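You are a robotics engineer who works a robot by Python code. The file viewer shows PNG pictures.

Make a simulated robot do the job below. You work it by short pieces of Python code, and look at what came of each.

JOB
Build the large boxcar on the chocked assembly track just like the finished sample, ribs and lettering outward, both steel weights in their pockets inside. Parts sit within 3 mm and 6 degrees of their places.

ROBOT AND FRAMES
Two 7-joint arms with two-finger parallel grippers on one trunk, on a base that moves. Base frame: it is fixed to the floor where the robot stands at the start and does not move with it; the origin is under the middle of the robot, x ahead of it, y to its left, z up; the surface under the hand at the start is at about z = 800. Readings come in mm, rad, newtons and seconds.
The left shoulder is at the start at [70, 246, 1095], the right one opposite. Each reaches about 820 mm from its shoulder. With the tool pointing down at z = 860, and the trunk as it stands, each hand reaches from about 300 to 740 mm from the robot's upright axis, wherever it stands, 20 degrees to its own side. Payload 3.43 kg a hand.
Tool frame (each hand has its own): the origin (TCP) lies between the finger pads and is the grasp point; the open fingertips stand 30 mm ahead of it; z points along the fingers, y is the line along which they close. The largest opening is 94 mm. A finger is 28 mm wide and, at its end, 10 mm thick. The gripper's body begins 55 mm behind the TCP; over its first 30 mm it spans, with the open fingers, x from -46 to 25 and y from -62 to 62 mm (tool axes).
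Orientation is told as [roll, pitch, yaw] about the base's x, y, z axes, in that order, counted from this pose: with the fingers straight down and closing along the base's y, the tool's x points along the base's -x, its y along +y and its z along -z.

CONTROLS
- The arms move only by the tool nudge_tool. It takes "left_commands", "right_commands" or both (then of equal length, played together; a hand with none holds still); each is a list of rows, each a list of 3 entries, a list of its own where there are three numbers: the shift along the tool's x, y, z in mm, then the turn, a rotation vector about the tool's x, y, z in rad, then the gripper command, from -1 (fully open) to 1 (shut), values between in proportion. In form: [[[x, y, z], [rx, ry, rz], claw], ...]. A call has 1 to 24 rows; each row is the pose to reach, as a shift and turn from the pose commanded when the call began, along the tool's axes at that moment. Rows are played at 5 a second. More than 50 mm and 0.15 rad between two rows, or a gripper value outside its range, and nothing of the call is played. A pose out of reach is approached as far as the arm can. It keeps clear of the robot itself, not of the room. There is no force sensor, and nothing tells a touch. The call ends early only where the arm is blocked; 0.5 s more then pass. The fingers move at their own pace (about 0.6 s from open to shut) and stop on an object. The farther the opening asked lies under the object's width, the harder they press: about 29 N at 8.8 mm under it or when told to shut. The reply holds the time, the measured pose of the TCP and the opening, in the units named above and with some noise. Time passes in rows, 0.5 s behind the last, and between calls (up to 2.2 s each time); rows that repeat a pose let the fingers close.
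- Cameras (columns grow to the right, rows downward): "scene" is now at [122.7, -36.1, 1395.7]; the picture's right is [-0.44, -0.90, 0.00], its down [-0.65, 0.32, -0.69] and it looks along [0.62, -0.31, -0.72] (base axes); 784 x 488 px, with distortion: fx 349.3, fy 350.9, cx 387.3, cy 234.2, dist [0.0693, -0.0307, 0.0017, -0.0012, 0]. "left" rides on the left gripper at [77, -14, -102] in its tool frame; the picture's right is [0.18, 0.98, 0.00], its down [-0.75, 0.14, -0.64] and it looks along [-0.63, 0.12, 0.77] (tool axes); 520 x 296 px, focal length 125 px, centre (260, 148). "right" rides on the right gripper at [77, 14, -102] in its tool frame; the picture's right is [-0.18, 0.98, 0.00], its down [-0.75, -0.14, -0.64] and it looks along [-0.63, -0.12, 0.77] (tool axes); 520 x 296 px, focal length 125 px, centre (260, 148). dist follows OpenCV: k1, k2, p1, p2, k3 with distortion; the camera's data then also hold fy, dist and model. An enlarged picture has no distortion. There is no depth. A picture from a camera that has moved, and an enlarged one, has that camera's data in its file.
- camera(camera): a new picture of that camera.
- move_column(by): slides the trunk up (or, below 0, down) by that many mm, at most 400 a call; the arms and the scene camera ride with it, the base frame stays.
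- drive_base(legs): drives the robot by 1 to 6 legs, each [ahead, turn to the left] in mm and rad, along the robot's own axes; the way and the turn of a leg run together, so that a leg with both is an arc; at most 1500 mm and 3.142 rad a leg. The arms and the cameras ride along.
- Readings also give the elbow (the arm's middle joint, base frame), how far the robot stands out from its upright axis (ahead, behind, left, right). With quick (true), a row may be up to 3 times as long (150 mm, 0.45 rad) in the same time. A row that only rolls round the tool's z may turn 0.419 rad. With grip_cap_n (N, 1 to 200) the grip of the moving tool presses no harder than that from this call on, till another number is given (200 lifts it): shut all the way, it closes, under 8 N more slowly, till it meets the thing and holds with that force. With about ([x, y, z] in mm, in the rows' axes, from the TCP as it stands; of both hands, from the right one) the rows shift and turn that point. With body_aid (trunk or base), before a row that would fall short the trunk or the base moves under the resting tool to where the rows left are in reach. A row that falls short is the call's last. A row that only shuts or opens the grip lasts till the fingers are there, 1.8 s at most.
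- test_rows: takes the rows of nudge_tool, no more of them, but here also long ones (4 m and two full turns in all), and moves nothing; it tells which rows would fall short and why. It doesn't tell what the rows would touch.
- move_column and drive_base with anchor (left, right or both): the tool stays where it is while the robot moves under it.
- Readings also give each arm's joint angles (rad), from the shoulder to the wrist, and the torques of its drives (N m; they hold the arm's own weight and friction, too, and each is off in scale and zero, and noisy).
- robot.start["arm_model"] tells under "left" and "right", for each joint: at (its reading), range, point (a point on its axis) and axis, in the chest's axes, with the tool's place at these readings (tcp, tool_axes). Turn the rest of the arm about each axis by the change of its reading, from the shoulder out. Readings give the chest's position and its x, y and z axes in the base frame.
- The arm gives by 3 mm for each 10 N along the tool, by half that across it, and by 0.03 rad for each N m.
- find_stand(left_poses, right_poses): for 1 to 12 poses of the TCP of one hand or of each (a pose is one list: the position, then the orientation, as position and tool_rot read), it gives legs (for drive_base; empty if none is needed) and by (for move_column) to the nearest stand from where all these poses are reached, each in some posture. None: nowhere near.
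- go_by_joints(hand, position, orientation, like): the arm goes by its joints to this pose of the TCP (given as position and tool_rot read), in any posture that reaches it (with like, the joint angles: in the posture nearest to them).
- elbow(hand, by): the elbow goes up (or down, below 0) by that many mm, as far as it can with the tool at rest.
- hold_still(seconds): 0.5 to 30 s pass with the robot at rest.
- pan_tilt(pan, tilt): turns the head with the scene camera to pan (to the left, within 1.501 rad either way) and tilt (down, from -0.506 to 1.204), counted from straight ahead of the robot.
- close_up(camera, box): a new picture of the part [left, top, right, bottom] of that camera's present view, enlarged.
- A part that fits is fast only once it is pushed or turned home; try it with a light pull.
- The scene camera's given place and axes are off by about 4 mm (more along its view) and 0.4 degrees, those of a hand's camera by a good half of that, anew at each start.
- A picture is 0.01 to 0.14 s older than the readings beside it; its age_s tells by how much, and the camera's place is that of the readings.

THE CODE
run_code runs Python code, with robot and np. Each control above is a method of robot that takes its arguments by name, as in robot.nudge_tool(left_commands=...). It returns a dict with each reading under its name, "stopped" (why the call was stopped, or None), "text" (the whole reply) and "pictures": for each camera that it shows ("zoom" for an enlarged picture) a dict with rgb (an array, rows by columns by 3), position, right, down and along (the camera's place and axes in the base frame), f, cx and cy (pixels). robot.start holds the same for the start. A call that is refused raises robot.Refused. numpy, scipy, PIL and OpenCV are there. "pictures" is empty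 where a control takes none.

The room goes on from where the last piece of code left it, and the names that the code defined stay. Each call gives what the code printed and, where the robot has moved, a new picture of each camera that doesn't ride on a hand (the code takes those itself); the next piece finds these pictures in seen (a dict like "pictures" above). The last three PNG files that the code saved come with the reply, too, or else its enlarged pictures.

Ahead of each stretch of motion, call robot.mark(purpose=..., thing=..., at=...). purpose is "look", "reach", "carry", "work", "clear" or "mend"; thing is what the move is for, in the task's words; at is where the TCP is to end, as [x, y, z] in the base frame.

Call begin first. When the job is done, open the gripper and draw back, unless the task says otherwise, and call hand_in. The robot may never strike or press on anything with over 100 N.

Request:
begin()

```text
The code runs in /workdir/runs/start0.
t: 0.0
left_position: [570.9, 19.1, 1094.0]
left_tool_rot: [0.0, 0.001, 0.0]
left_gripper_width: 93.9
left_joint angles: [2.407, -0.154, 0.553, 0.963, 0.29, -1.773, 1.094]
left_joint torques: [15.9, 3.45, 0.72, -6.42, 0.05, -0.21, -0.07]
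left_elbow: [279.5, 185.5, 1287.9]
right_position: [409.2, -421.8, 1072.5]
right_tool_rot: [0.001, 0.0, 0.0]
right_gripper_width: 94.3
right_joint angles: [2.96, -0.065, -0.56, 1.887, 0.543, -1.344, -0.237]
right_joint torques: [6.56, -3.34, -0.62, -9.56, 0.09, -0.06, 0.03]
right_elbow: [147.4, -243.3, 1377.0]
trunk travel left (down, up): [-675.0, 165.0]
robot x, y, heading: [2.9, 2.2, -0.001]
stands out: [629.0, 272.0, 309.0, 484.0]
chest position: [0.1, -0.7, 1095.3]
chest axes: [[1.0, 0.0, -0.0001], [0.0, 1.0, 0.0001], [0.0001, -0.0001, 1.0]]
head pan, tilt: [-0.461, 0.81]
at 0 s; pictures: scene
```

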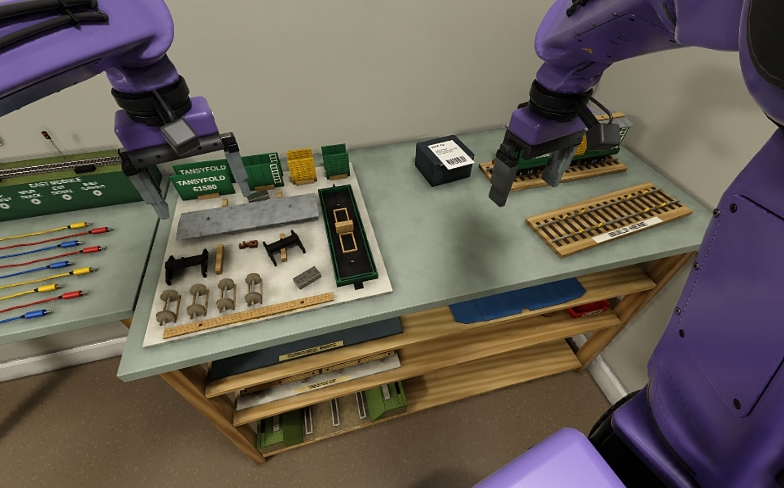

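```python
print(robot.start.keys())
print(robot.start['text'])
print(robot.start['arm_model'])
p=robot.start['pictures']['scene']
print({k:v for k,v in p.items() if k!='rgb'})
r=robot.close_up(camera='scene', box=[140,130,400,350])
print({k:v for k,v in r['pictures']['zoom'].items() if k!='rgb'}, r['pictures']['zoom']['rgb'].shape)
r2=robot.close_up(camera='scene', box=[470,100,710,260])
r3=robot.close_up(camera='scene', box=[405,125,485,195])
```

```text
dict_keys(['stopped', 'text', 't', 'left_position', 'left_tool_rot', 'left_gripper_width', 'left_joint angles', 'left_joint torques', 'left_elbow', 'right_position', 'right_tool_rot', 'right_gripper_width', 'right_joint angles', 'right_joint torques', 'right_elbow', 'trunk travel left (down, up)', 'robot x, y, heading', 'stands out', 'chest position', 'chest axes', 'head pan, tilt', 'pictures', 'arm_model'])
t: 0.0
left_position: [570.9, 19.1, 1094.0]
left_tool_rot: [0.0, 0.001, 0.0]
left_gripper_width: 93.9
left_joint angles: [2.407, -0.154, 0.553, 0.963, 0.29, -1.773, 1.094]
left_joint torques: [15.9, 3.45, 0.72, -6.42, 0.05, -0.21, -0.07]
left_elbow: [279.5, 185.5, 1287.9]
right_position: [409.2, -421.8, 1072.5]
right_tool_rot: [0.001, 0.0, 0.0]
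right_gripper_width: 94.3
right_joint angles: [2.96, -0.065, -0.56, 1.887, 0.543, -1.344, -0.237]
right_joint torques: [6.56, -3.34, -0.62, -9.56, 0.09, -0.06, 0.03]
right_elbow: [147.4, -243.3, 1377.0]
trunk travel left (down, up): [-675.0, 165.0]
robot x, y, heading: [2.9, 2.2, -0.001]
stands out: [629.0, 272.0, 309.0, 484.0]
chest position: [0.1, -0.7, 1095.3]
chest axes: [[1.0, 0.0, -0.0001], [0.0, 1.0, 0.0001], [0.0001, -0.0001, 1.0]]
head pan, tilt: [-0.461, 0.81]
{'left': {'at': [2.40698, -0.15411, 0.55397, 0.96395, 0.28972, -1.77273, 1.09362], 'range': [[-1.15192, 2.96706], [-0.40143, 2.56563], [-2.56563, 2.56563], [0.03491, 2.51327], [-2.86234, 2.86234], [-2.86234, 2.86234], [-3.00197, 3.00197]], 'point': [[69.8, 177.2, 0.1], [69.8, 246.4, 0.0], [127.4, 233.1, 63.8], [278.7, 186.6, 193.7], [376.2, 136.6, 211.6], [570.0, 19.5, 189.1], [570.0, 19.5, 134.1]], 'axis': [[0.0, -1.0, 0.0001], [-0.7422, 0.0001, 0.6702], [-0.6623, 0.1533, -0.7334], [0.4779, 0.8403, -0.2559], [-0.8517, 0.5146, 0.0991], [-0.7694, -0.3977, 0.4998], [-0.0006, 0.0003, 1.0]], 'slides': [False, False, False, False, False, False, False], 'tcp': [570.1, 19.5, -0.9], 'tool_axes': [[-1.0, -0.0002, -0.0006], [-0.0002, 1.0, -0.0003], [0.0006, -0.0003, -1.0]]}, 'right': {'at': [2.96008, -0.06388, -0.56043, 1.8874, 0.54367, -1.34338, -0.23684], 'range': [[-1.15192, 2.96706], [-0.40143, 2.56563], [-2.56563, 2.56563], [0.03491, 2.51327], [-2.86234, 2.86234], [-2.86234, 2.86234], [-3.00197, 3.00197]], 'point': [[69.8, -176.9, 0.1], [69.8, -246.1, 0.1], [85.5, -240.6, 85.4], [146.9, -243.4, 280.8], [239.1, -302.5, 262.5], [407.7, -421.7, 167.2], [407.7, -421.7, 112.2]], 'axis': [[0.0, -1.0, 0.0001], [0.9836, 0.0, -0.1804], [0.18, 0.064, 0.9816], [0.513, 0.8453, -0.1492], [0.7415, -0.524, -0.419], [-0.203,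 -0.8418, -0.5002], [0.0004, -0.0001, -1.0]], 'slides': [False, False, False, False, False, False, False], 'tcp': [407.8, -421.7, -22.8], 'tool_axes': [[-1.0, 0.0, -0.0004], [0.0, 1.0, -0.0001], [0.0004, -0.0001, -1.0]]}}
{'position': array([ 122.7,  -36.1, 1395.7]), 'right': array([-0.4444, -0.8958,  0.    ]), 'down': array([-0.649 ,  0.322 , -0.6892]), 'along': array([ 0.6175, -0.3063, -0.7245]), 'f': 349.3, 'cx': 387.3, 'cy': 234.2, 'fy': 350.9, 'dist': array([ 0.0693, -0.0307,  0.0017, -0.0012,  0.    ]), 'model': 'radial', 'age_s': 0.02}
{'position': array([ 122.7,  -36.1, 1395.7]), 'right': array([-0.4444, -0.8958,  0.    ]), 'down': array([-0.649 ,  0.322 , -0.6892]), 'along': array([ 0.6175, -0.3063, -0.7245]), 'f': 784.3, 'cx': 647.6, 'cy': 231.8, 'age_s': 0.02} (488, 784, 3)
at 0 s; pictures: 002_zoom.png, 003_zoom.png, 004_zoom.png
```

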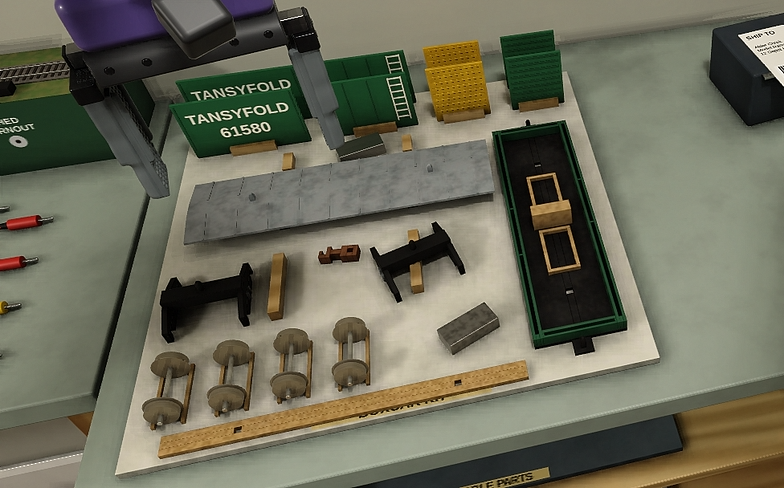

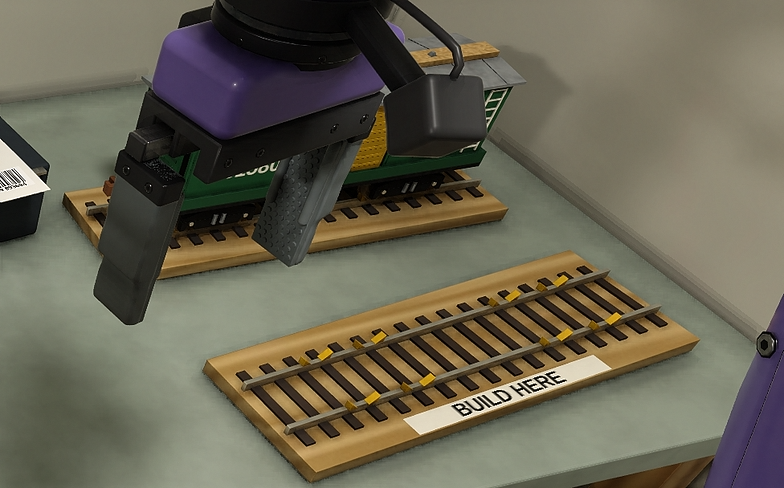

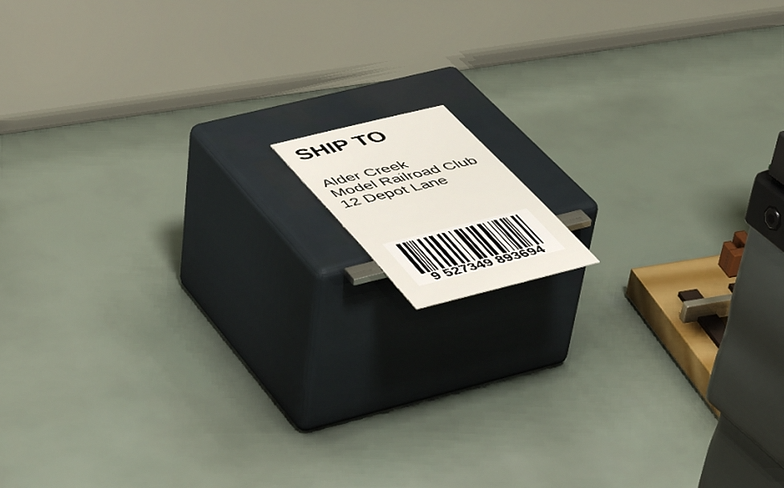

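```python
from PIL import Image
import cv2
def save(pic,name,scale=1):
    im=Image.fromarray(pic['rgb'])
    if scale!=1: im=im.resize((int(im.width*scale),int(im.height*scale)),Image.LANCZOS)
    im.save(name)
L0=robot.camera(camera='left')['pictures']['left']
R0=robot.camera(camera='right')['pictures']['right']
save(L0,'l0.png',2.5); save(R0,'r0.png',2.5)
print({k:v for k,v in L0.items() if k!='rgb'})
print({k:v for k,v in R0.items() if k!='rgb'})
```

```text
{'position': array([ 494.3,    3.3, 1195.2]), 'right': array([-1.842e-01,  9.829e-01,  6.000e-04]), 'down': array([0.7533, 0.1407, 0.6424]), 'along': array([ 0.6314,  0.1188, -0.7663]), 'f': 125.2, 'cx': 260.0, 'cy': 148.0, 'age_s': 0.033}
{'position': array([ 332.1, -407.3, 1174.3]), 'right': array([0.1837, 0.983 , 0.0016]), 'down': array([ 0.7537, -0.142 ,  0.6417]), 'along': array([ 0.631 , -0.1167, -0.767 ]), 'f': 125.2, 'cx': 260.0, 'cy': 148.0, 'age_s': 0.05}
at 0 s; pictures: l0.png, r0.png
```

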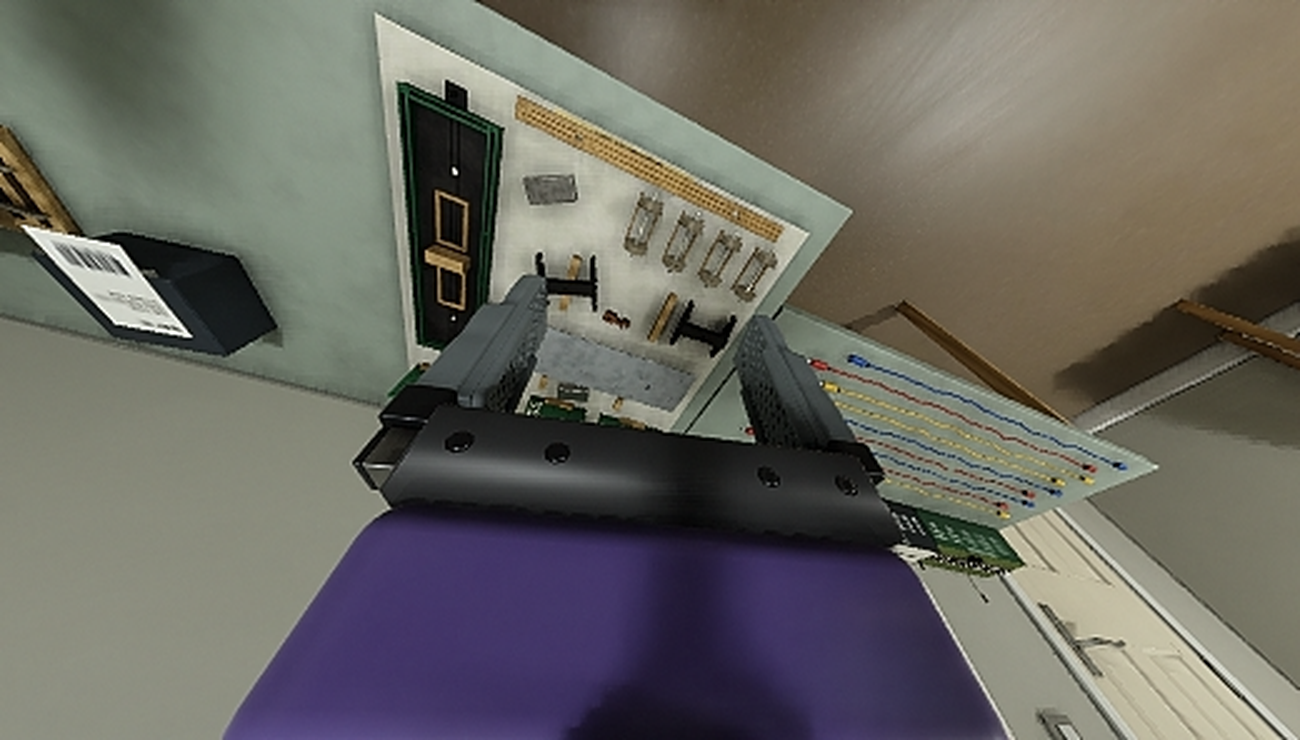

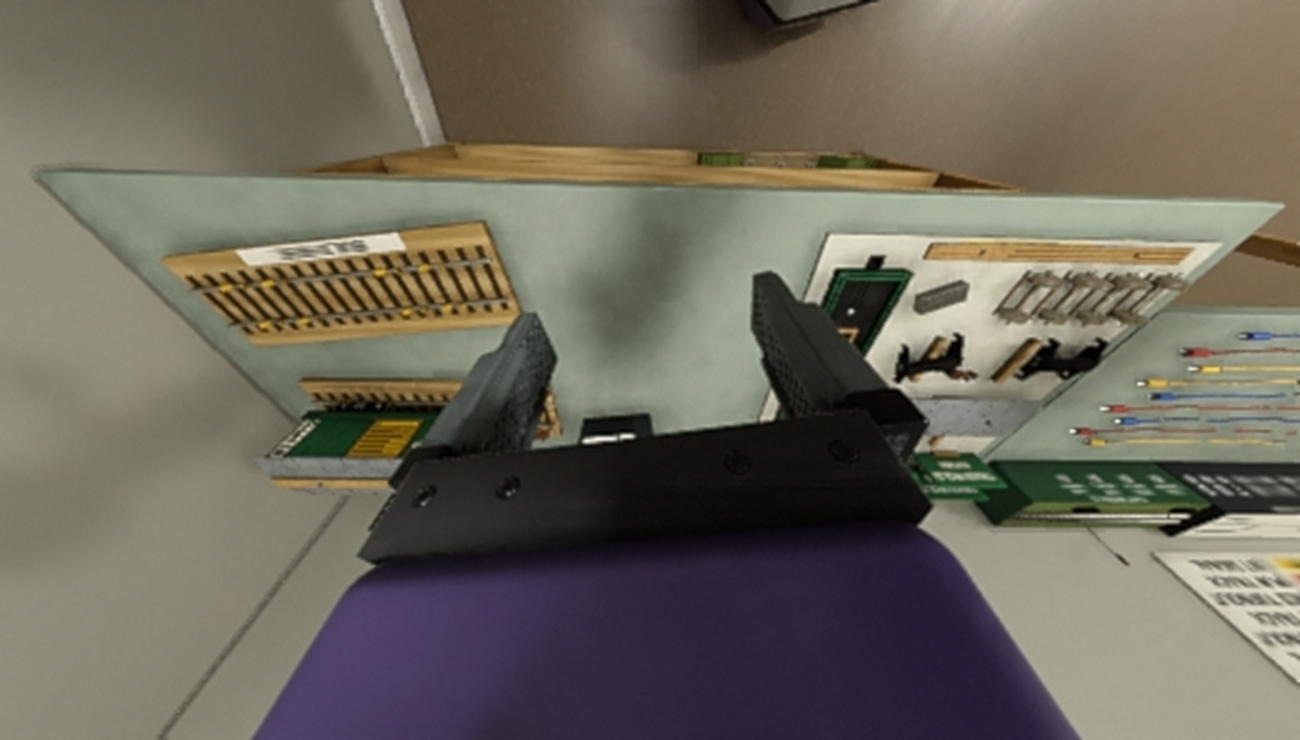

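```python
a=robot.close_up(camera='scene', box=[145,235,275,345])
b=robot.close_up(camera='scene', box=[230,220,340,300])
c=robot.close_up(camera='scene', box=[300,175,400,300])
```

```text
at 0 s; pictures: 007_zoom.png, 008_zoom.png, 009_zoom.png
```

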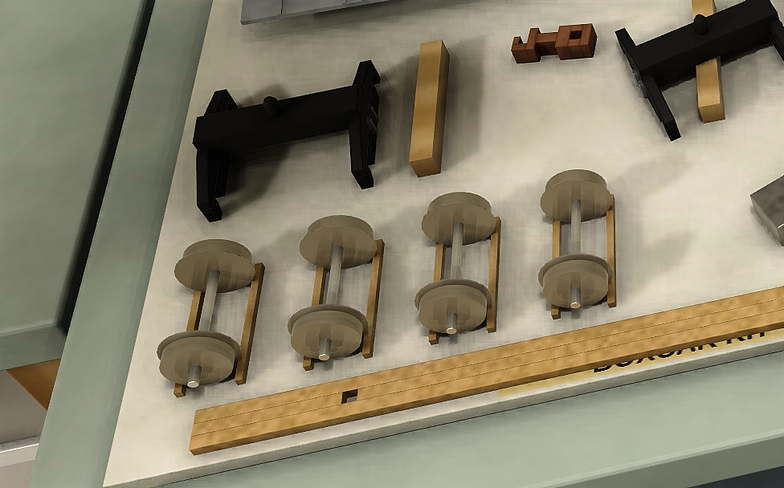

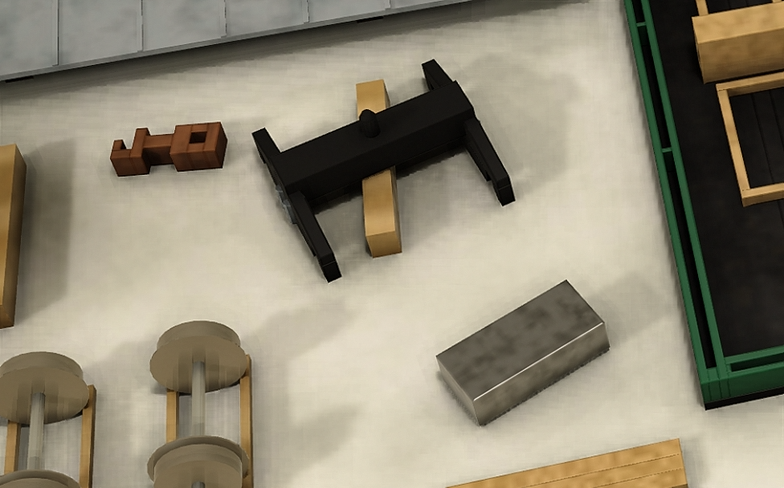

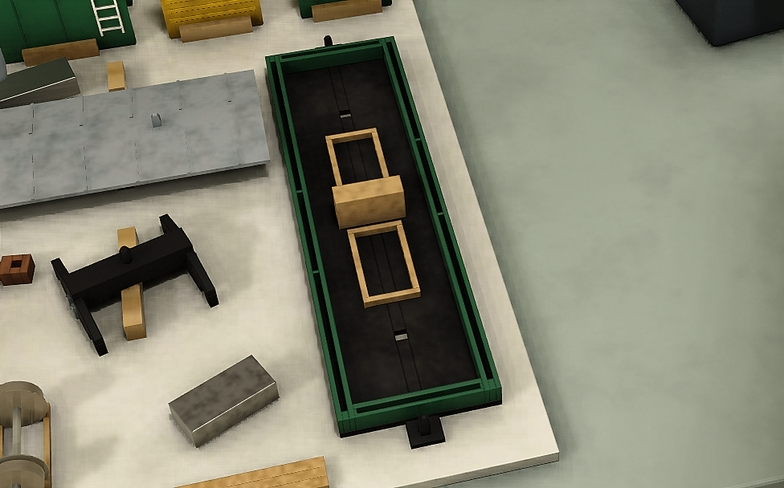

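```python
a=robot.close_up(camera='scene', box=[165,150,265,215])
b=robot.close_up(camera='scene', box=[235,138,355,213])
c=robot.close_up(camera='scene', box=[170,180,330,260])
```

```text
at 0 s; pictures: 010_zoom.png, 011_zoom.png, 012_zoom.png
```

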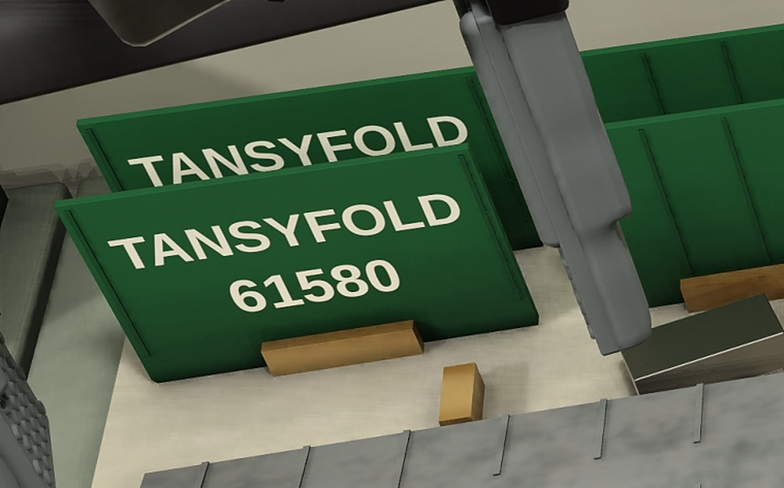

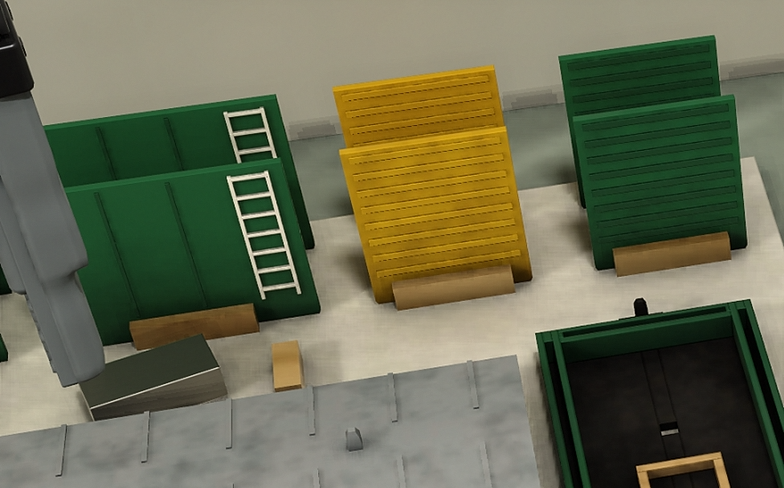

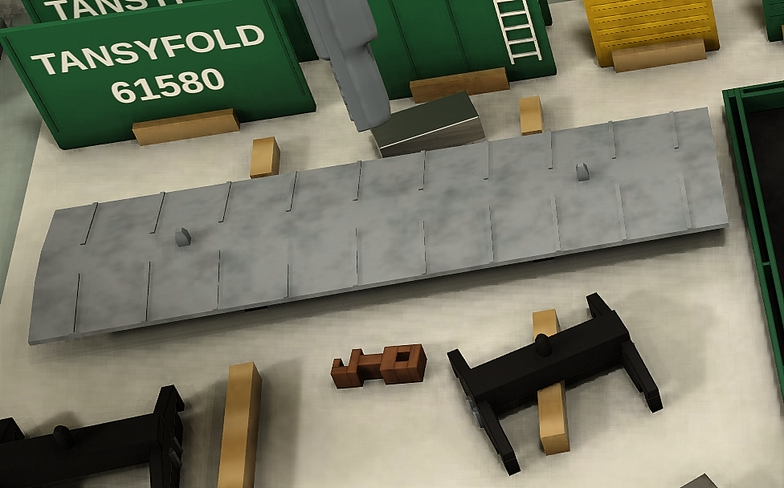

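```python
a=robot.close_up(camera='scene', box=[560,105,650,185])
b=robot.close_up(camera='scene', box=[470,130,570,200])
c=robot.close_up(camera='scene', box=[520,175,700,260])
```

```text
at 0 s; pictures: 013_zoom.png, 014_zoom.png, 015_zoom.png
```

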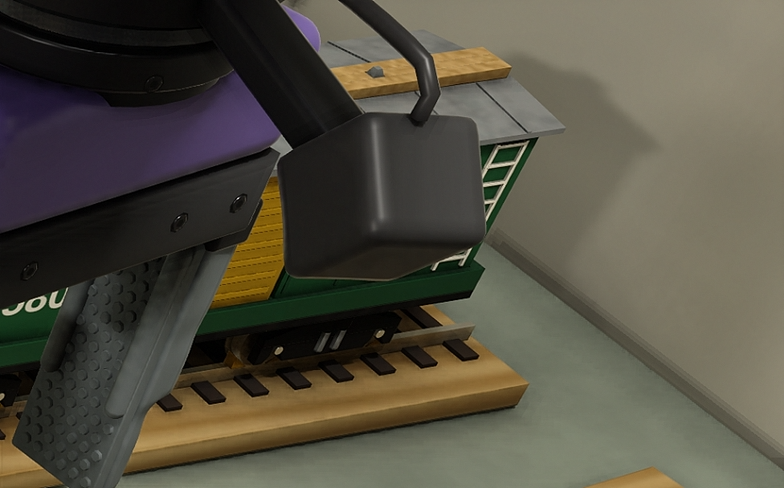

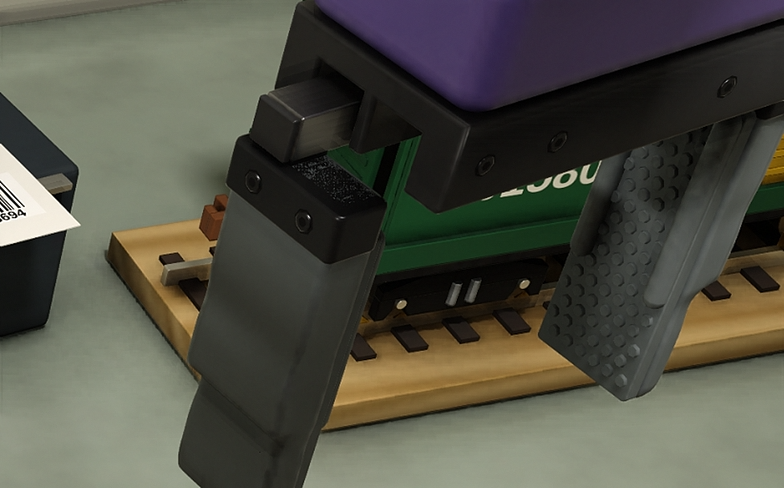

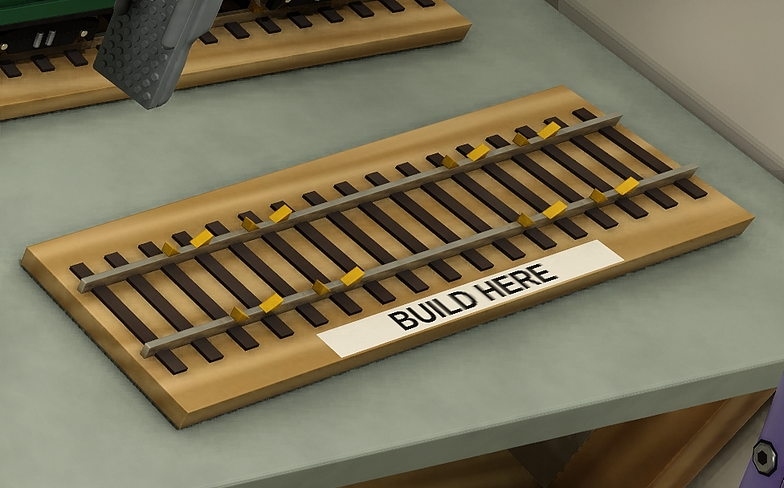

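```python
import numpy as np, cv2
from scipy.spatial.transform import Rotation as Rot
np.set_printoptions(precision=1,suppress=True,linewidth=150)
def Rc(p):
    M=np.array([p['right'],p['down'],p['along']],float)
    U,S,Vt=np.linalg.svd(M); return U@Vt
def Kmat(p): return np.array([[p['f'],0,p['cx']],[0,p.get('fy',p['f']),p['cy']],[0,0,1.]])
def ray(p,uv):
    uv=np.array(uv,float).reshape(-1,1,2)
    d=np.array(p.get('dist',np.zeros(5)),float)
    n=cv2.undistortPoints(uv,Kmat(p),d).reshape(-1,2)
    v=np.c_[n,np.ones(len(n))]@Rc(p)
    return v/np.linalg.norm(v,axis=1)[:,None]
def onz(p,uv,z):
    v=ray(p,uv); o=np.array(p['position'],float)
    t=(z-o[2])/v[:,2]
    out=o+v*t[:,None]
    return out[0] if len(out)==1 else out
def proj(p,X):
    X=np.array(X,float).reshape(-1,3)
    c=(X-np.array(p['position']))@Rc(p).T
    x=c[:,0]/c[:,2]; y=c[:,1]/c[:,2]
    d=np.array(p.get('dist',np.zeros(5)),float)
    r2=x*x+y*y
    k=1+d[0]*r2+d[1]*r2*r2+d[4]*r2**3
    xd=x*k+2*d[2]*x*y+d[3]*(r2+2*x*x); yd=y*k+d[2]*(r2+2*y*y)+2*d[3]*x*y
    return np.c_[p['f']*xd+p['cx'],p.get('fy',p['f'])*yd+p['cy']]
def tri(obs):
    A=np.zeros((3,3));b=np.zeros(3);L=[]
    for p,uv in obs:
        v=ray(p,uv)[0];o=np.array(p['position'],float);M=np.eye(3)-np.outer(v,v);A+=M;b+=M@o;L.append((M,o))
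    X=np.linalg.solve(A,b)
    return X,[round(float(np.linalg.norm(M@(X-o))),2) for M,o in L]
def ortho(p,z,xr,yr,s=2,name=None,grid=50):
    # top-down: up = +x, left = +y
    xs=np.arange(xr[1],xr[0],-1/s); ys=np.arange(yr[1],yr[0],-1/s)
    Y,X=np.meshgrid(ys,xs)
    P=np.c_[X.ravel(),Y.ravel(),np.full(X.size,z)]
    uv=proj(p,P).reshape(X.shape+(2,)).astype(np.float32)
    im=cv2.remap(p['rgb'],uv[...,0]-0.5*0,uv[...,1]-0.5*0,cv2.INTER_CUBIC)
    im=np.ascontiguousarray(im)
    if grid:
        for x in np.arange(np.ceil(xr[0]/grid)*grid,xr[1],grid):
            r=int((xr[1]-x)*s); cv2.line(im,(0,r),(12,r),(255,0,0),1); cv2.putText(im,str(int(x)),(14,r+4),0,0.4,(255,0,0),1)
            for y in np.arange(np.ceil(yr[0]/grid)*grid,yr[1],grid):
                c=int((yr[1]-y)*s); cv2.drawMarker(im,(c,r),(255,0,0),0,5,1)
        for y in np.arange(np.ceil(yr[0]/grid)*grid,yr[1],grid):
            c=int((yr[1]-y)*s); cv2.line(im,(c,0),(c,12),(255,0,0),1); cv2.putText(im,str(int(y)),(c-12,24),0,0.4,(255,0,0),1)
    if name: Image.fromarray(im).save(name)
    return im
S0=robot.start['pictures']['scene']
ortho(S0,800,(150,950),(-1100,400),1,'o.png',100);
a=robot.close_up(camera='scene', box=[190,300,420,460])
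```

```text
at 0 s; pictures: o.png
```

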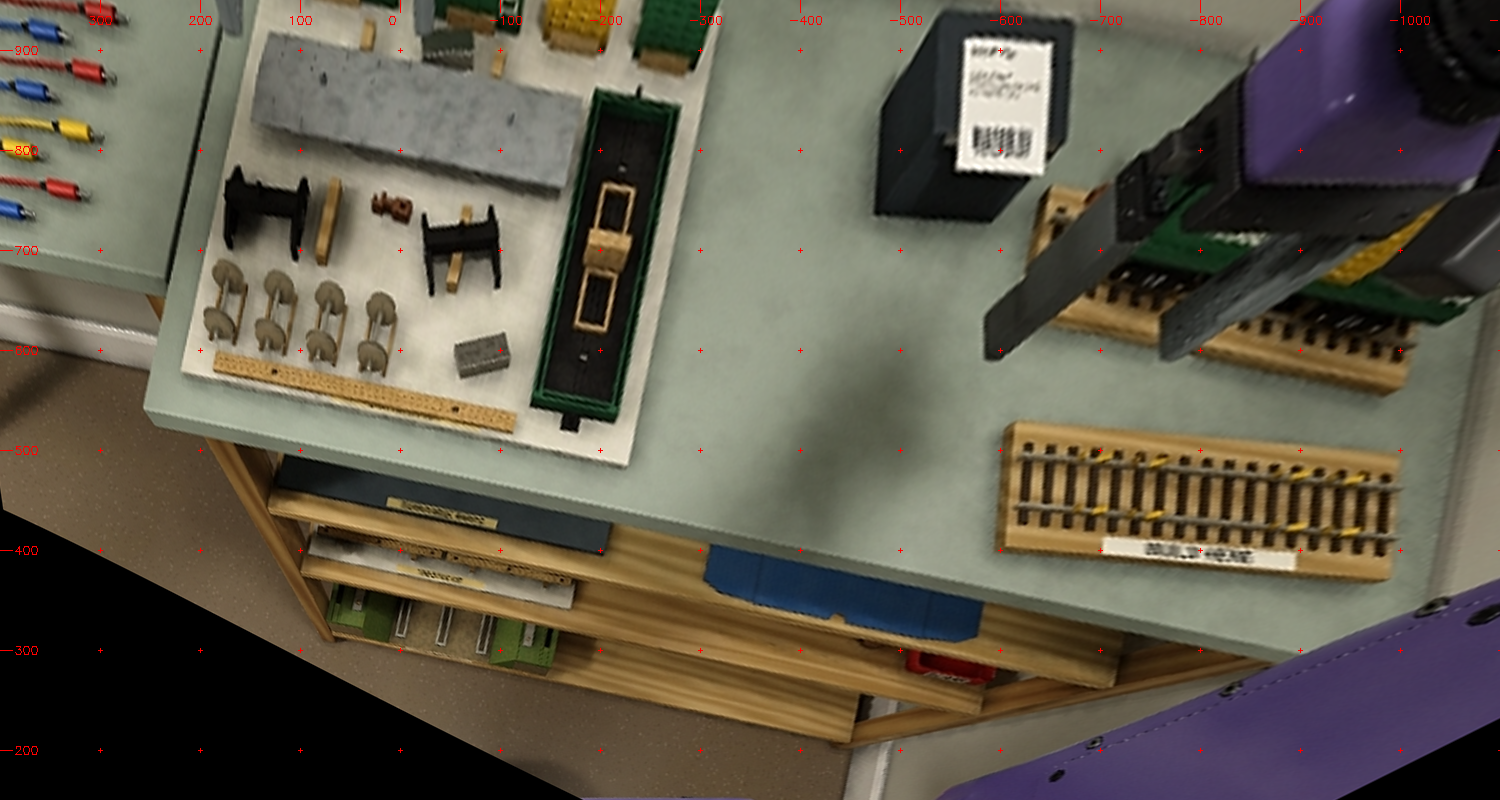

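```python
a=robot.close_up(camera='left', box=[195,90,305,180])
b=robot.close_up(camera='left', box=[140,0,330,150])
c=robot.close_up(camera='right', box=[90,130,230,210])
print(a['pictures']['zoom']['rgb'].shape,a['pictures']['zoom']['f'])
```

```text
(296, 520, 3) 411.7
at 0 s; pictures: 017_zoom.png, 018_zoom.png, 019_zoom.png
```

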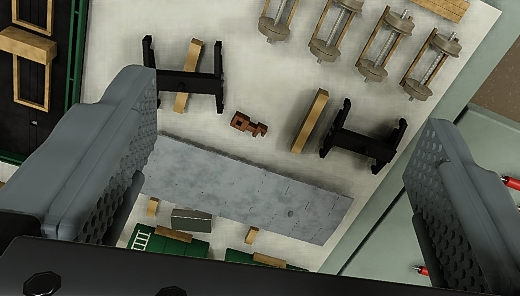

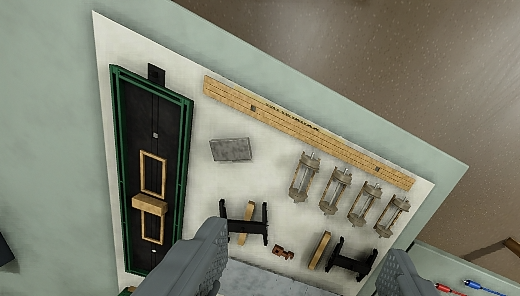

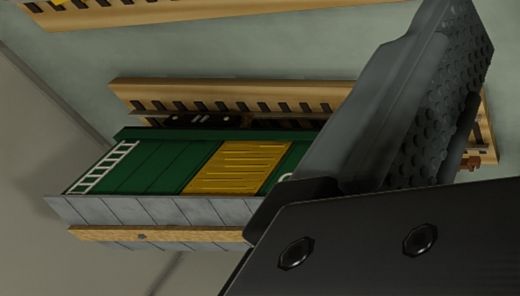

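```python
import time
SZ={'scene':(784,488),'left':(520,296),'right':(520,296)}
def cam(c): return robot.camera(camera=c)['pictures'][c]
def zoom(c,box): return robot.close_up(camera=c,box=[float(b) for b in box])['pictures']['zoom']
def zat(c,X,z=6,base=None):
    base=base or cam(c)
    u,v=proj(base,X)[0]; W,H=SZ[c]
    w,h=W/z/2,H/z/2
    u=min(max(u,w),W-w); v=min(max(v,h),H-h)
    return zoom(c,[u-w,v-h,u+w,v+h])
def mosaic(c,box,z=6):
    base=cam(c); W,H=SZ[c]
    l,t,r,b=box
    l=max(l,0);t=max(t,0);r=min(r,W);b=min(b,H)
    w,h=W/z,H/z
    nx=max(1,int(np.ceil((r-l)/(w*0.9)))); ny=max(1,int(np.ceil((b-t)/(h*0.9))))
    f=base['f']*z
    cs=cv2.undistortPoints(np.array([[l,t],[r,t],[l,b],[r,b]],float).reshape(-1,1,2),Kmat(base),np.array(base.get('dist',np.zeros(5)),float)).reshape(-1,2)
    x0,y0=cs.min(0); x1,y1=cs.max(0)
    Wo,Ho=int((x1-x0)*f),int((y1-y0)*f)
    out=np.zeros((Ho,Wo,3),np.float32); wt=np.zeros((Ho,Wo),np.float32)
    cx,cy=-x0*f,-y0*f; P=[]
    for i in range(nx):
        for j in range(ny):
            u=l+(r-l)*(i+.5)/nx; v=t+(b-t)*(j+.5)/ny
            u=min(max(u,w/2),W-w/2); v=min(max(v,h/2),H-h/2)
            q=zoom(c,[u-w/2,v-h/2,u+w/2,v+h/2]); P.append(q)
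            s=f/q['f']
            M=np.array([[s,0,cx-s*q['cx']],[0,s,cy-s*q['cy']]])
            m=np.zeros(q['rgb'].shape[:2],np.float32); m[1:-1,1:-1]=1; m=cv2.distanceTransform(m.astype(np.uint8),cv2.DIST_L1,3).clip(0,20).astype(np.float32)
            mw=cv2.warpAffine(m,M,(Wo,Ho))
            out+=cv2.warpAffine(q['rgb'].astype(np.float32),M,(Wo,Ho),flags=cv2.INTER_CUBIC,borderMode=cv2.BORDER_REPLICATE)*mw[...,None]; wt+=mw
    out=(out/np.maximum(wt,1e-6)[...,None]).clip(0,255).astype(np.uint8)
    d={k:np.mean([q[k] for q in P+[base]],axis=0) for k in ['position','right','down','along']}
    d.update(rgb=out,f=f,cx=cx,cy=cy)
    return d
t0=time.time()
for i in range(4):
    q=cam('scene'); print(q['position'],np.round(q['along'],4).tolist())
for i in range(4):
    q=cam('left'); print(q['position'],np.round(q['along'],4).tolist())
print(time.time()-t0)
MS0=mosaic('scene',[135,135,400,355]); print(MS0['rgb'].shape,time.time()-t0)
ML0=mosaic('left',[140,0,330,180]); print(ML0['rgb'].shape,time.time()-t0)
save(MS0,'ms0.png'); save(ML0,'ml0.png')
```

```text
[ 122.7  -36.1 1395.7] [0.6175, -0.3063, -0.7245]
[ 122.7  -36.1 1395.7] [0.6175, -0.3063, -0.7245]
[ 122.7  -36.1 1395.7] [0.6175, -0.3063, -0.7245]
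[ 122.7  -36.1 1395.7] [0.6175, -0.3063, -0.7245]
[ 494.3    3.3 1195.2] [0.6314, 0.1188, -0.7663]
[ 494.3    3.3 1195.2] [0.6314, 0.1188, -0.7663]
[ 494.3    3.3 1195.2] [0.6314, 0.1188, -0.7663]
[ 494.3    3.3 1195.2] [0.6314, 0.1188, -0.7663]
3.9042019844055176
(1304, 1544, 3) 14.49483585357666
(1080, 1140, 3) 21.46294069290161
at 0 s; pictures: ms0.png, ml0.png
```

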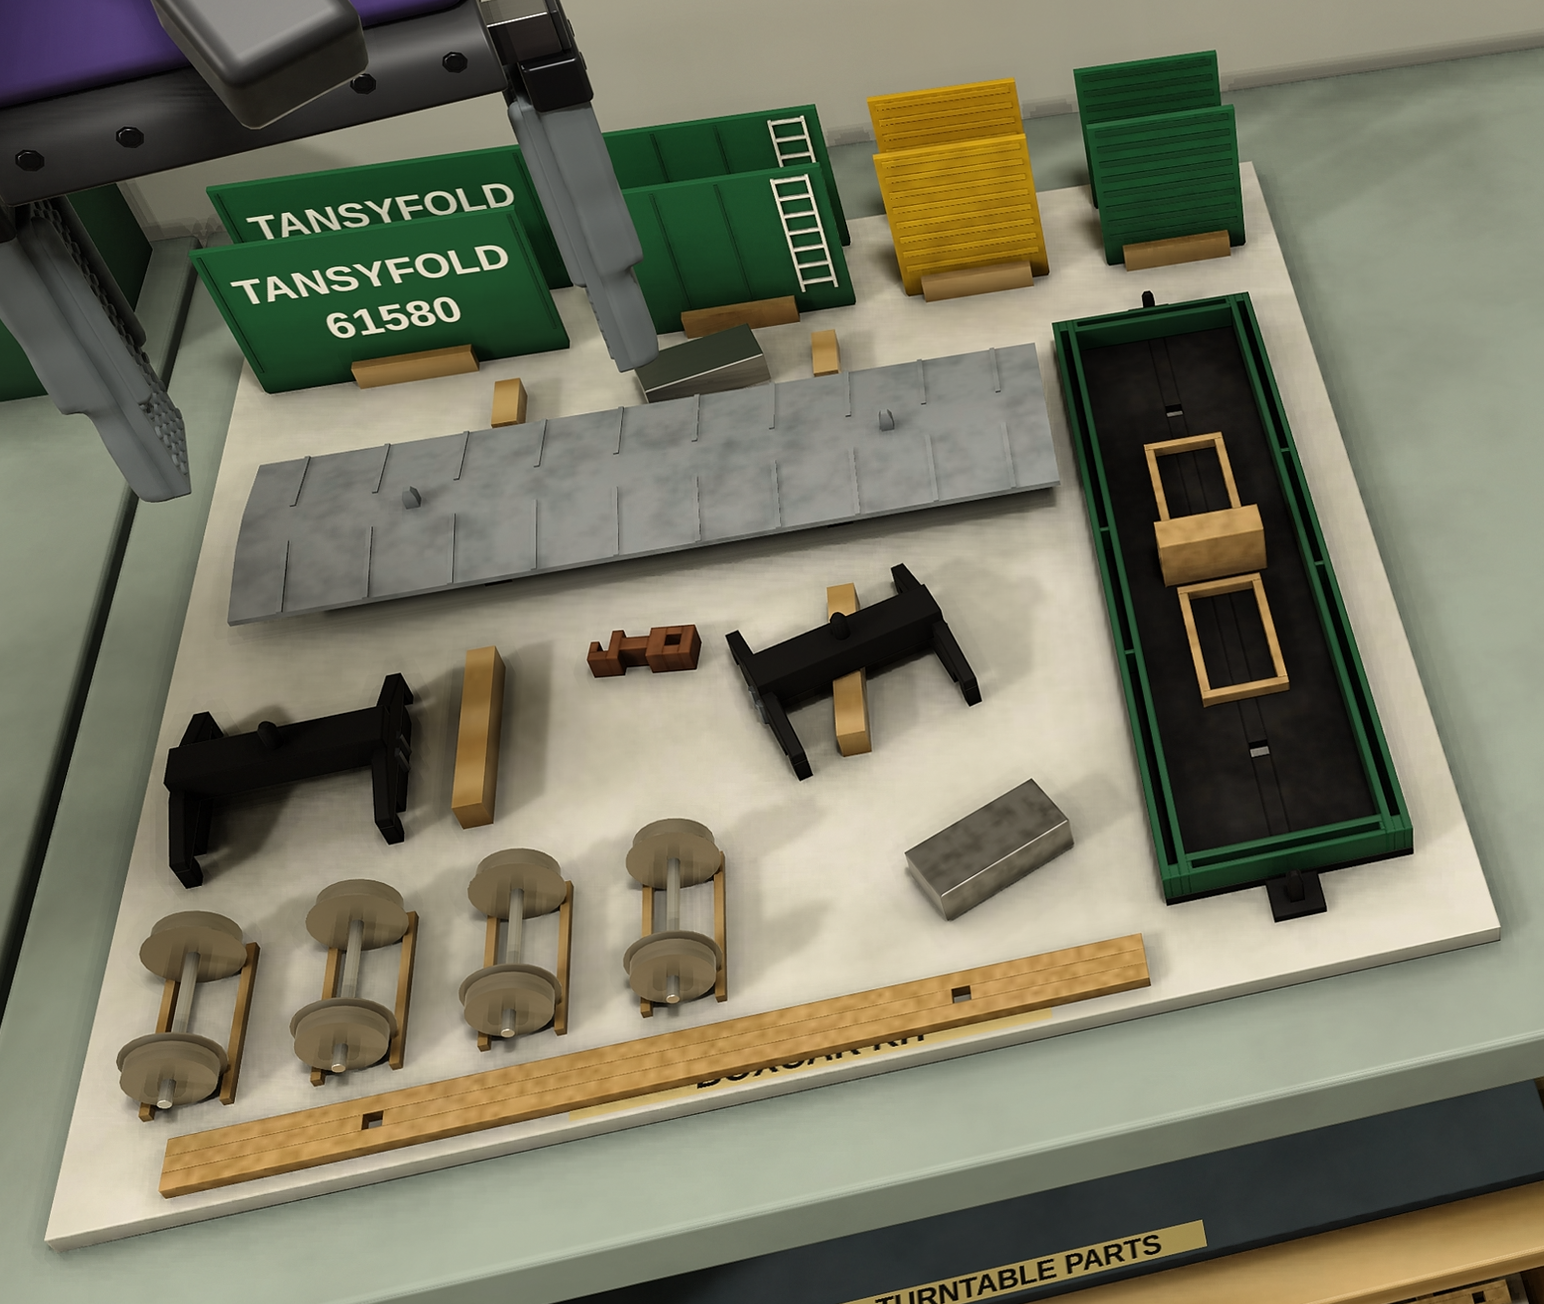

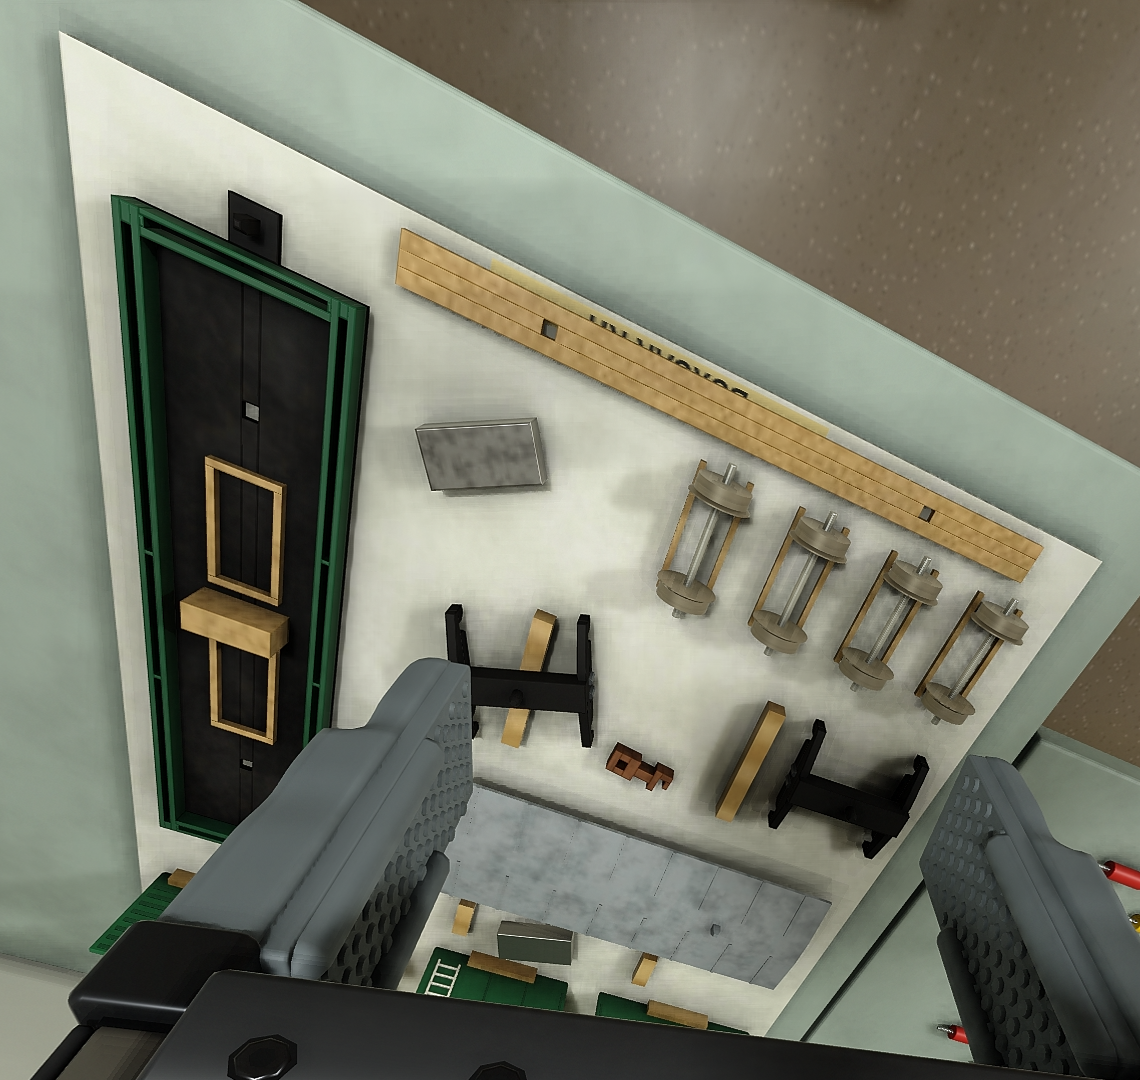

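```python
pairs={'trayNR':((1500,928),(60,32)),'trayNL':((47,1240),(1102,562)),'rbhole1':((961,993),(549,329)),'rbhole2':((372,1119),(927,514)),
'fl_h1':((1259,747),(252,411)),'fl_h2':((1174,409),(247,763)),'w1a':((905,855),(538,419)),'w1b':((946,896),(531,426)),'w1c':((1070,820),(416,430)),'w1d':((1031,779),(431,490)),'w1e':((905,855),(543,484)),
'rimNL':((1163,866),(363,312)),'rimNR':((1411,818),(112,196)),'rimFR':((1251,293),(160,827)),'roofNL':((229,622),(831,903)),'roofpeg':((411,488),(715,932)),
'axle4':((672,998),(732,465)),'axle1':((163,1104),(1015,601)),'cplhole':((675,637),(622,764)),'pocketNR':((1288,677),(205,457)),'pocketNL':((1203,692),(285,485)),
'kp1':((839,614),(517,703)),'kp2':((265,723),(843,808)),'hdlNR':((1263,525),(181,602)),'hdlNL':((1157,541),(276,633))}
for k,(a,b) in pairs.items():
    X,e=tri([(MS0,a),(ML0,b)]); print(k,X,e)
```

```text
trayNR [ 477.  -225.1  813.1] [2.17, 2.17]
trayNL [573.7 214.2 804.5] [2.19, 2.19]
rbhole1 [527.8 -57.4 818.7] [2.76, 2.76]
rbhole2 [566.9 118.8 813.1] [2.91, 2.91]
fl_h1 [ 578.9 -180.9  820.1] [1.9, 1.9]
fl_h2 [ 755.6 -216.2  825.8] [1.83, 1.83]
w1a [552.2 -53.9 864.1] [1.55, 1.55]
w1b [562.2 -63.2 824.5] [2.16, 2.16]
w1c [ 571.6 -109.9  828. ] [2.43, 2.43]
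w1d [ 593.1 -103.9  830. ] [2.97, 2.97]
w1e [582.8 -56.3 827. ] [2.86, 2.86]
rimNL [ 535.  -128.3  832.3] [0.1, 0.1]
rimNR [ 517.  -210.8  832.7] [0.92, 0.92]
rimFR [ 804.4 -270.7  833.1] [2.48, 2.48]
roofNL [807.1 140.7 816.3] [3.03, 3.03]
roofpeg [822.4  64.8 842. ] [3.1, 3.1]
axle4 [560.8  24.7 826.1] [3.33, 3.33]
axle1 [595.9 174.2 818.9] [2.88, 2.88]
cplhole [719.2  -7.9 824.3] [2.74, 2.74]
pocketNR [ 598.8 -200.8  827.3] [1.83, 1.83]
pocketNL [ 604.2 -169.6  828. ] [0.78, 0.78]
kp1 [679.2 -63.  848.6] [1.81, 1.81]
kp2 [712.  119.8 849. ] [6.37, 6.37]
hdlNR [ 658.4 -216.8  844.5] [1.69, 1.69]
hdlNL [ 665.9 -177.1  845.6] [0.61, 0.61]
at 0 s; pictures: none, as the robot has not moved
```

```python
R0m=np.diag([-1.,1,-1])
def rpy2R(r): return Rot.from_euler('xyz',r).as_matrix()@R0m
def R2rpy(R): return Rot.from_matrix(R@R0m.T).as_euler('xyz')
rd=[robot.camera(camera='left') for i in range(20)]
print(rd[0].keys())
print(np.array([r['left_position'] for r in rd]).std(0), np.array([r['left_position'] for r in rd]).mean(0))
print(np.array([r['left_tool_rot'] for r in rd]).mean(0).tolist())
print([r['t'] for r in rd][:4], [r['robot x, y, heading'] for r in rd][:4])
q=rd[0]['pictures']['left']
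Rt=rpy2R(np.array([r['left_tool_rot'] for r in rd]).mean(0)); pt=np.array([r['left_position'] for r in rd]).mean(0)
print((Rt.T@(q['position']-pt)).tolist(), np.round(Rc(q)@Rt,4).tolist())
MF=mosaic('left',[150,90,370,200])
def draw(p,pts,name,col=(255,0,0),lines=None,scale=1,crop=None):
    im=np.ascontiguousarray(p['rgb']).copy()
    if scale!=1: im=cv2.resize(im,None,fx=scale,fy=scale,interpolation=cv2.INTER_CUBIC)
    if pts is not None and len(pts):
        for u,v in (proj(p,pts)+.5)*scale-.5: cv2.drawMarker(im,(int(round(u)),int(round(v))),col,0,9,1)
    for ln in (lines or []):
        uv=(proj(p,ln)+.5)*scale-.5
        cv2.polylines(im,[np.round(uv*16).astype(np.int32)],False,col,1,cv2.LINE_AA,4)
    if crop is not None: im=im[int(crop[1]*scale):int(crop[3]*scale),int(crop[0]*scale):int(crop[2]*scale)]
    Image.fromarray(im).save(name)
ln=[]
for s in (-1,1):
    ln.append([pt+Rt@np.array(c) for c in [(14,47*s,-55),(14,47*s,30),(-14,47*s,30),(-14,47*s,-55)]])
    ln.append([pt+Rt@np.array(c) for c in [(14,47*s,30),(14,57*s,30)]])
    ln.append([pt+Rt@np.array(c) for c in [(14,47*s,0),(-14,47*s,0)]])
draw(MF,None,'f.png',lines=ln)
MG=mosaic('scene',[100,110,270,230]); draw(MG,None,'g.png',lines=ln)
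```

```text
dict_keys(['stopped', 'text', 'taken', 'pictures'])
Traceback (most recent call last):
  File "code10", line 7, in <module>
    print(np.array([r['left_position'] for r in rd]).std(0), np.array([r['left_position'] for r in rd]).mean(0))
                    ~^^^^^^^^^^^^^^^^^
KeyError: 'left_position'
at 0 s; pictures: none, as the robot has not moved
```

```python
print(rd[0]['text'], rd[0]['taken'])
q=rd[0]['pictures']['left']
Rt=rpy2R(robot.start['left_tool_rot']); pt=np.array(robot.start['left_position'])
print((Rt.T@(q['position']-pt)).tolist(), np.round(Rc(q)@Rt,4).tolist())
MF=mosaic('left',[150,90,370,200])
def draw(p,pts,name,col=(255,0,0),lines=None,scale=1,crop=None):
    im=np.ascontiguousarray(p['rgb']).copy()
    if scale!=1: im=cv2.resize(im,None,fx=scale,fy=scale,interpolation=cv2.INTER_CUBIC)
    if pts is not None and len(pts):
        for u,v in (proj(p,pts)+.5)*scale-.5: cv2.drawMarker(im,(int(round(u)),int(round(v))),col,0,9,1)
    for ln in (lines or []):
        uv=(proj(p,ln)+.5)*scale-.5
        cv2.polylines(im,[np.round(uv*16).astype(np.int32)],False,col,1,cv2.LINE_AA,4)
    if crop is not None: im=im[int(crop[1]*scale):int(crop[3]*scale),int(crop[0]*scale):int(crop[2]*scale)]
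    Image.fromarray(im).save(name)
ln=[]
for s in (-1,1):
    ln.append([pt+Rt@np.array(c) for c in [(14,47*s,-55),(14,47*s,30),(-14,47*s,30),(-14,47*s,-55)]])
    ln.append([pt+Rt@np.array(c) for c in [(14,47*s,30),(14,57*s,30)]])
    ln.append([pt+Rt@np.array(c) for c in [(14,47*s,0),(-14,47*s,0)]])
draw(MF,None,'f.png',lines=ln)
MG=mosaic('scene',[100,110,270,230]); draw(MG,None,'g.png',lines=ln)
print(robot.test_rows(left_commands=[[[0,0,1],[0,0,0],-1]]))
```

```text
taken 
[76.7011616831365, -15.800000000000004, -101.12334941277093] [[0.1842, 0.9829, -0.0004], [-0.7526, 0.1407, -0.6432], [-0.6321, 0.1188, 0.7657]]
{'stopped': None, 'text': 'every row is in reach', 'every row is in reach': '', 'pictures': {}}
at 0 s; pictures: scene, f.png, g.png
```

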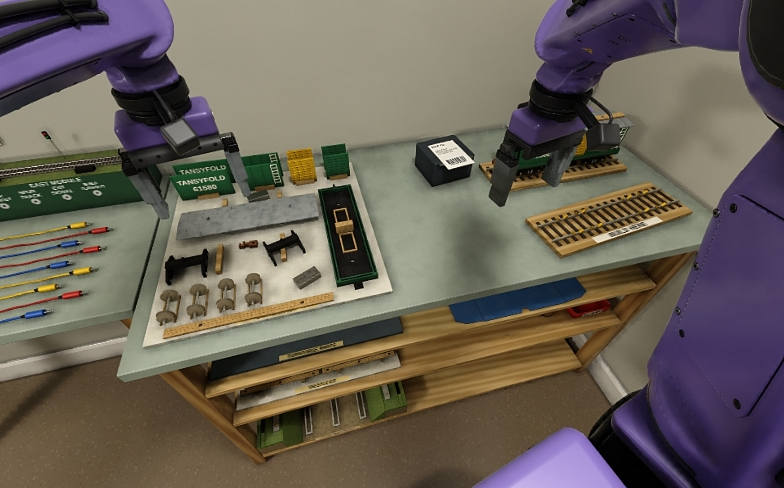

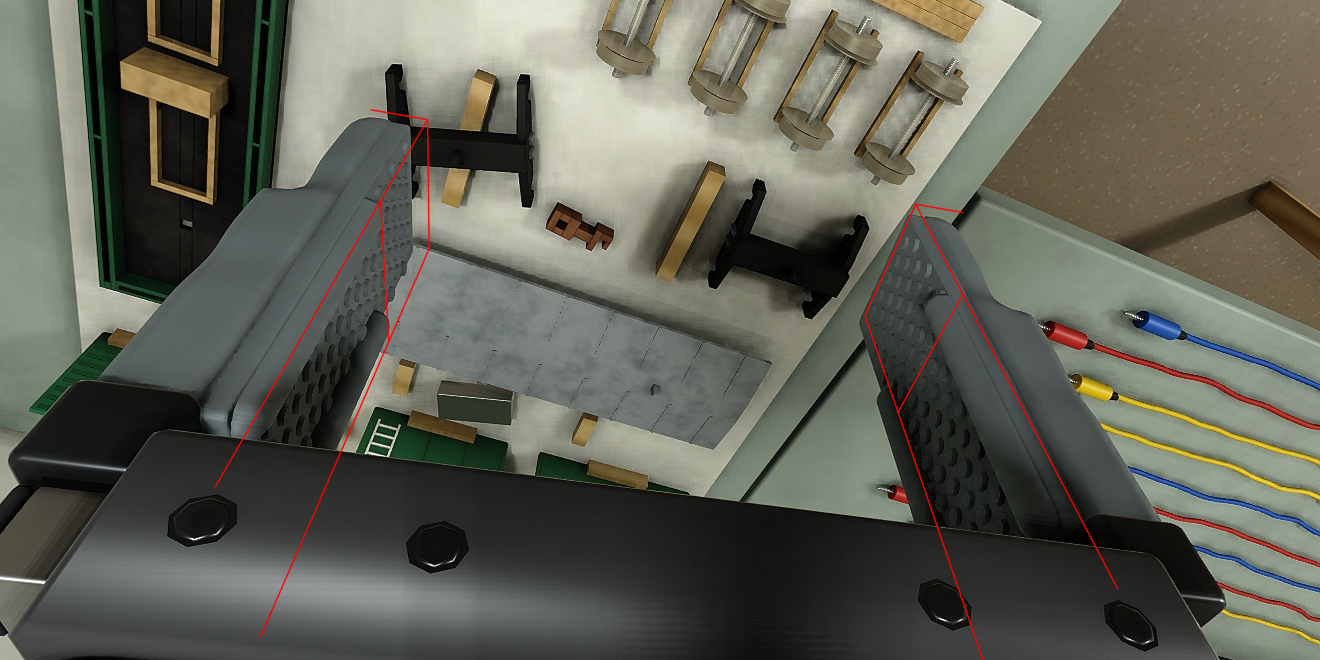

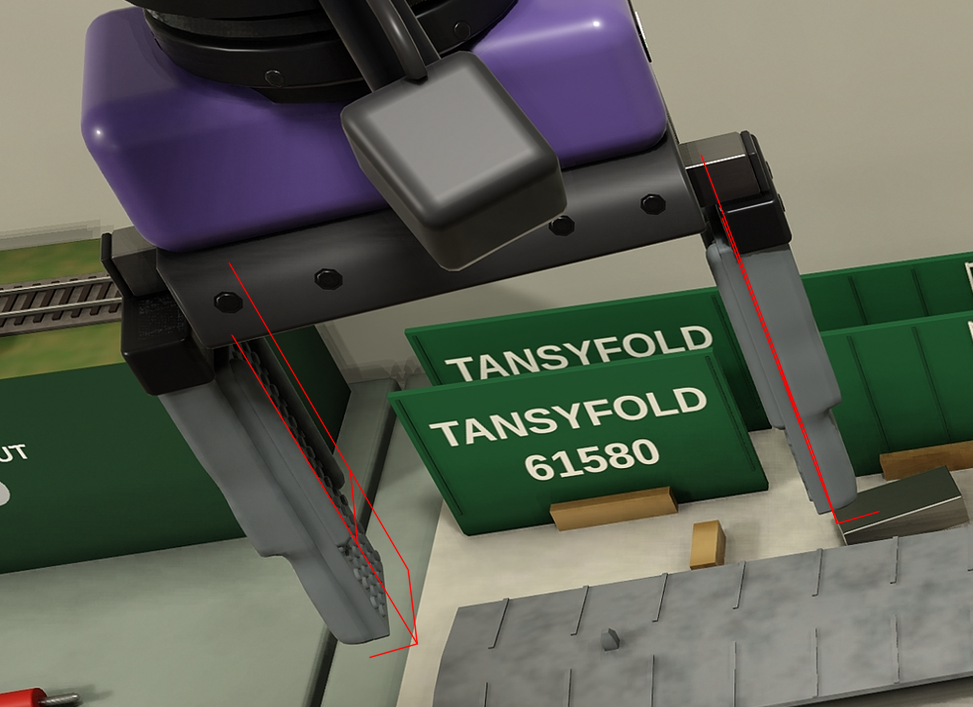

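```python
MS0b=mosaic('scene',[400,100,710,270]); save(MS0b,'ms0b.png')
MR0=mosaic('right',[55,75,225,205]); save(MR0,'mr0.png')
```

```text
at 0 s; pictures: ms0b.png, mr0.png
```

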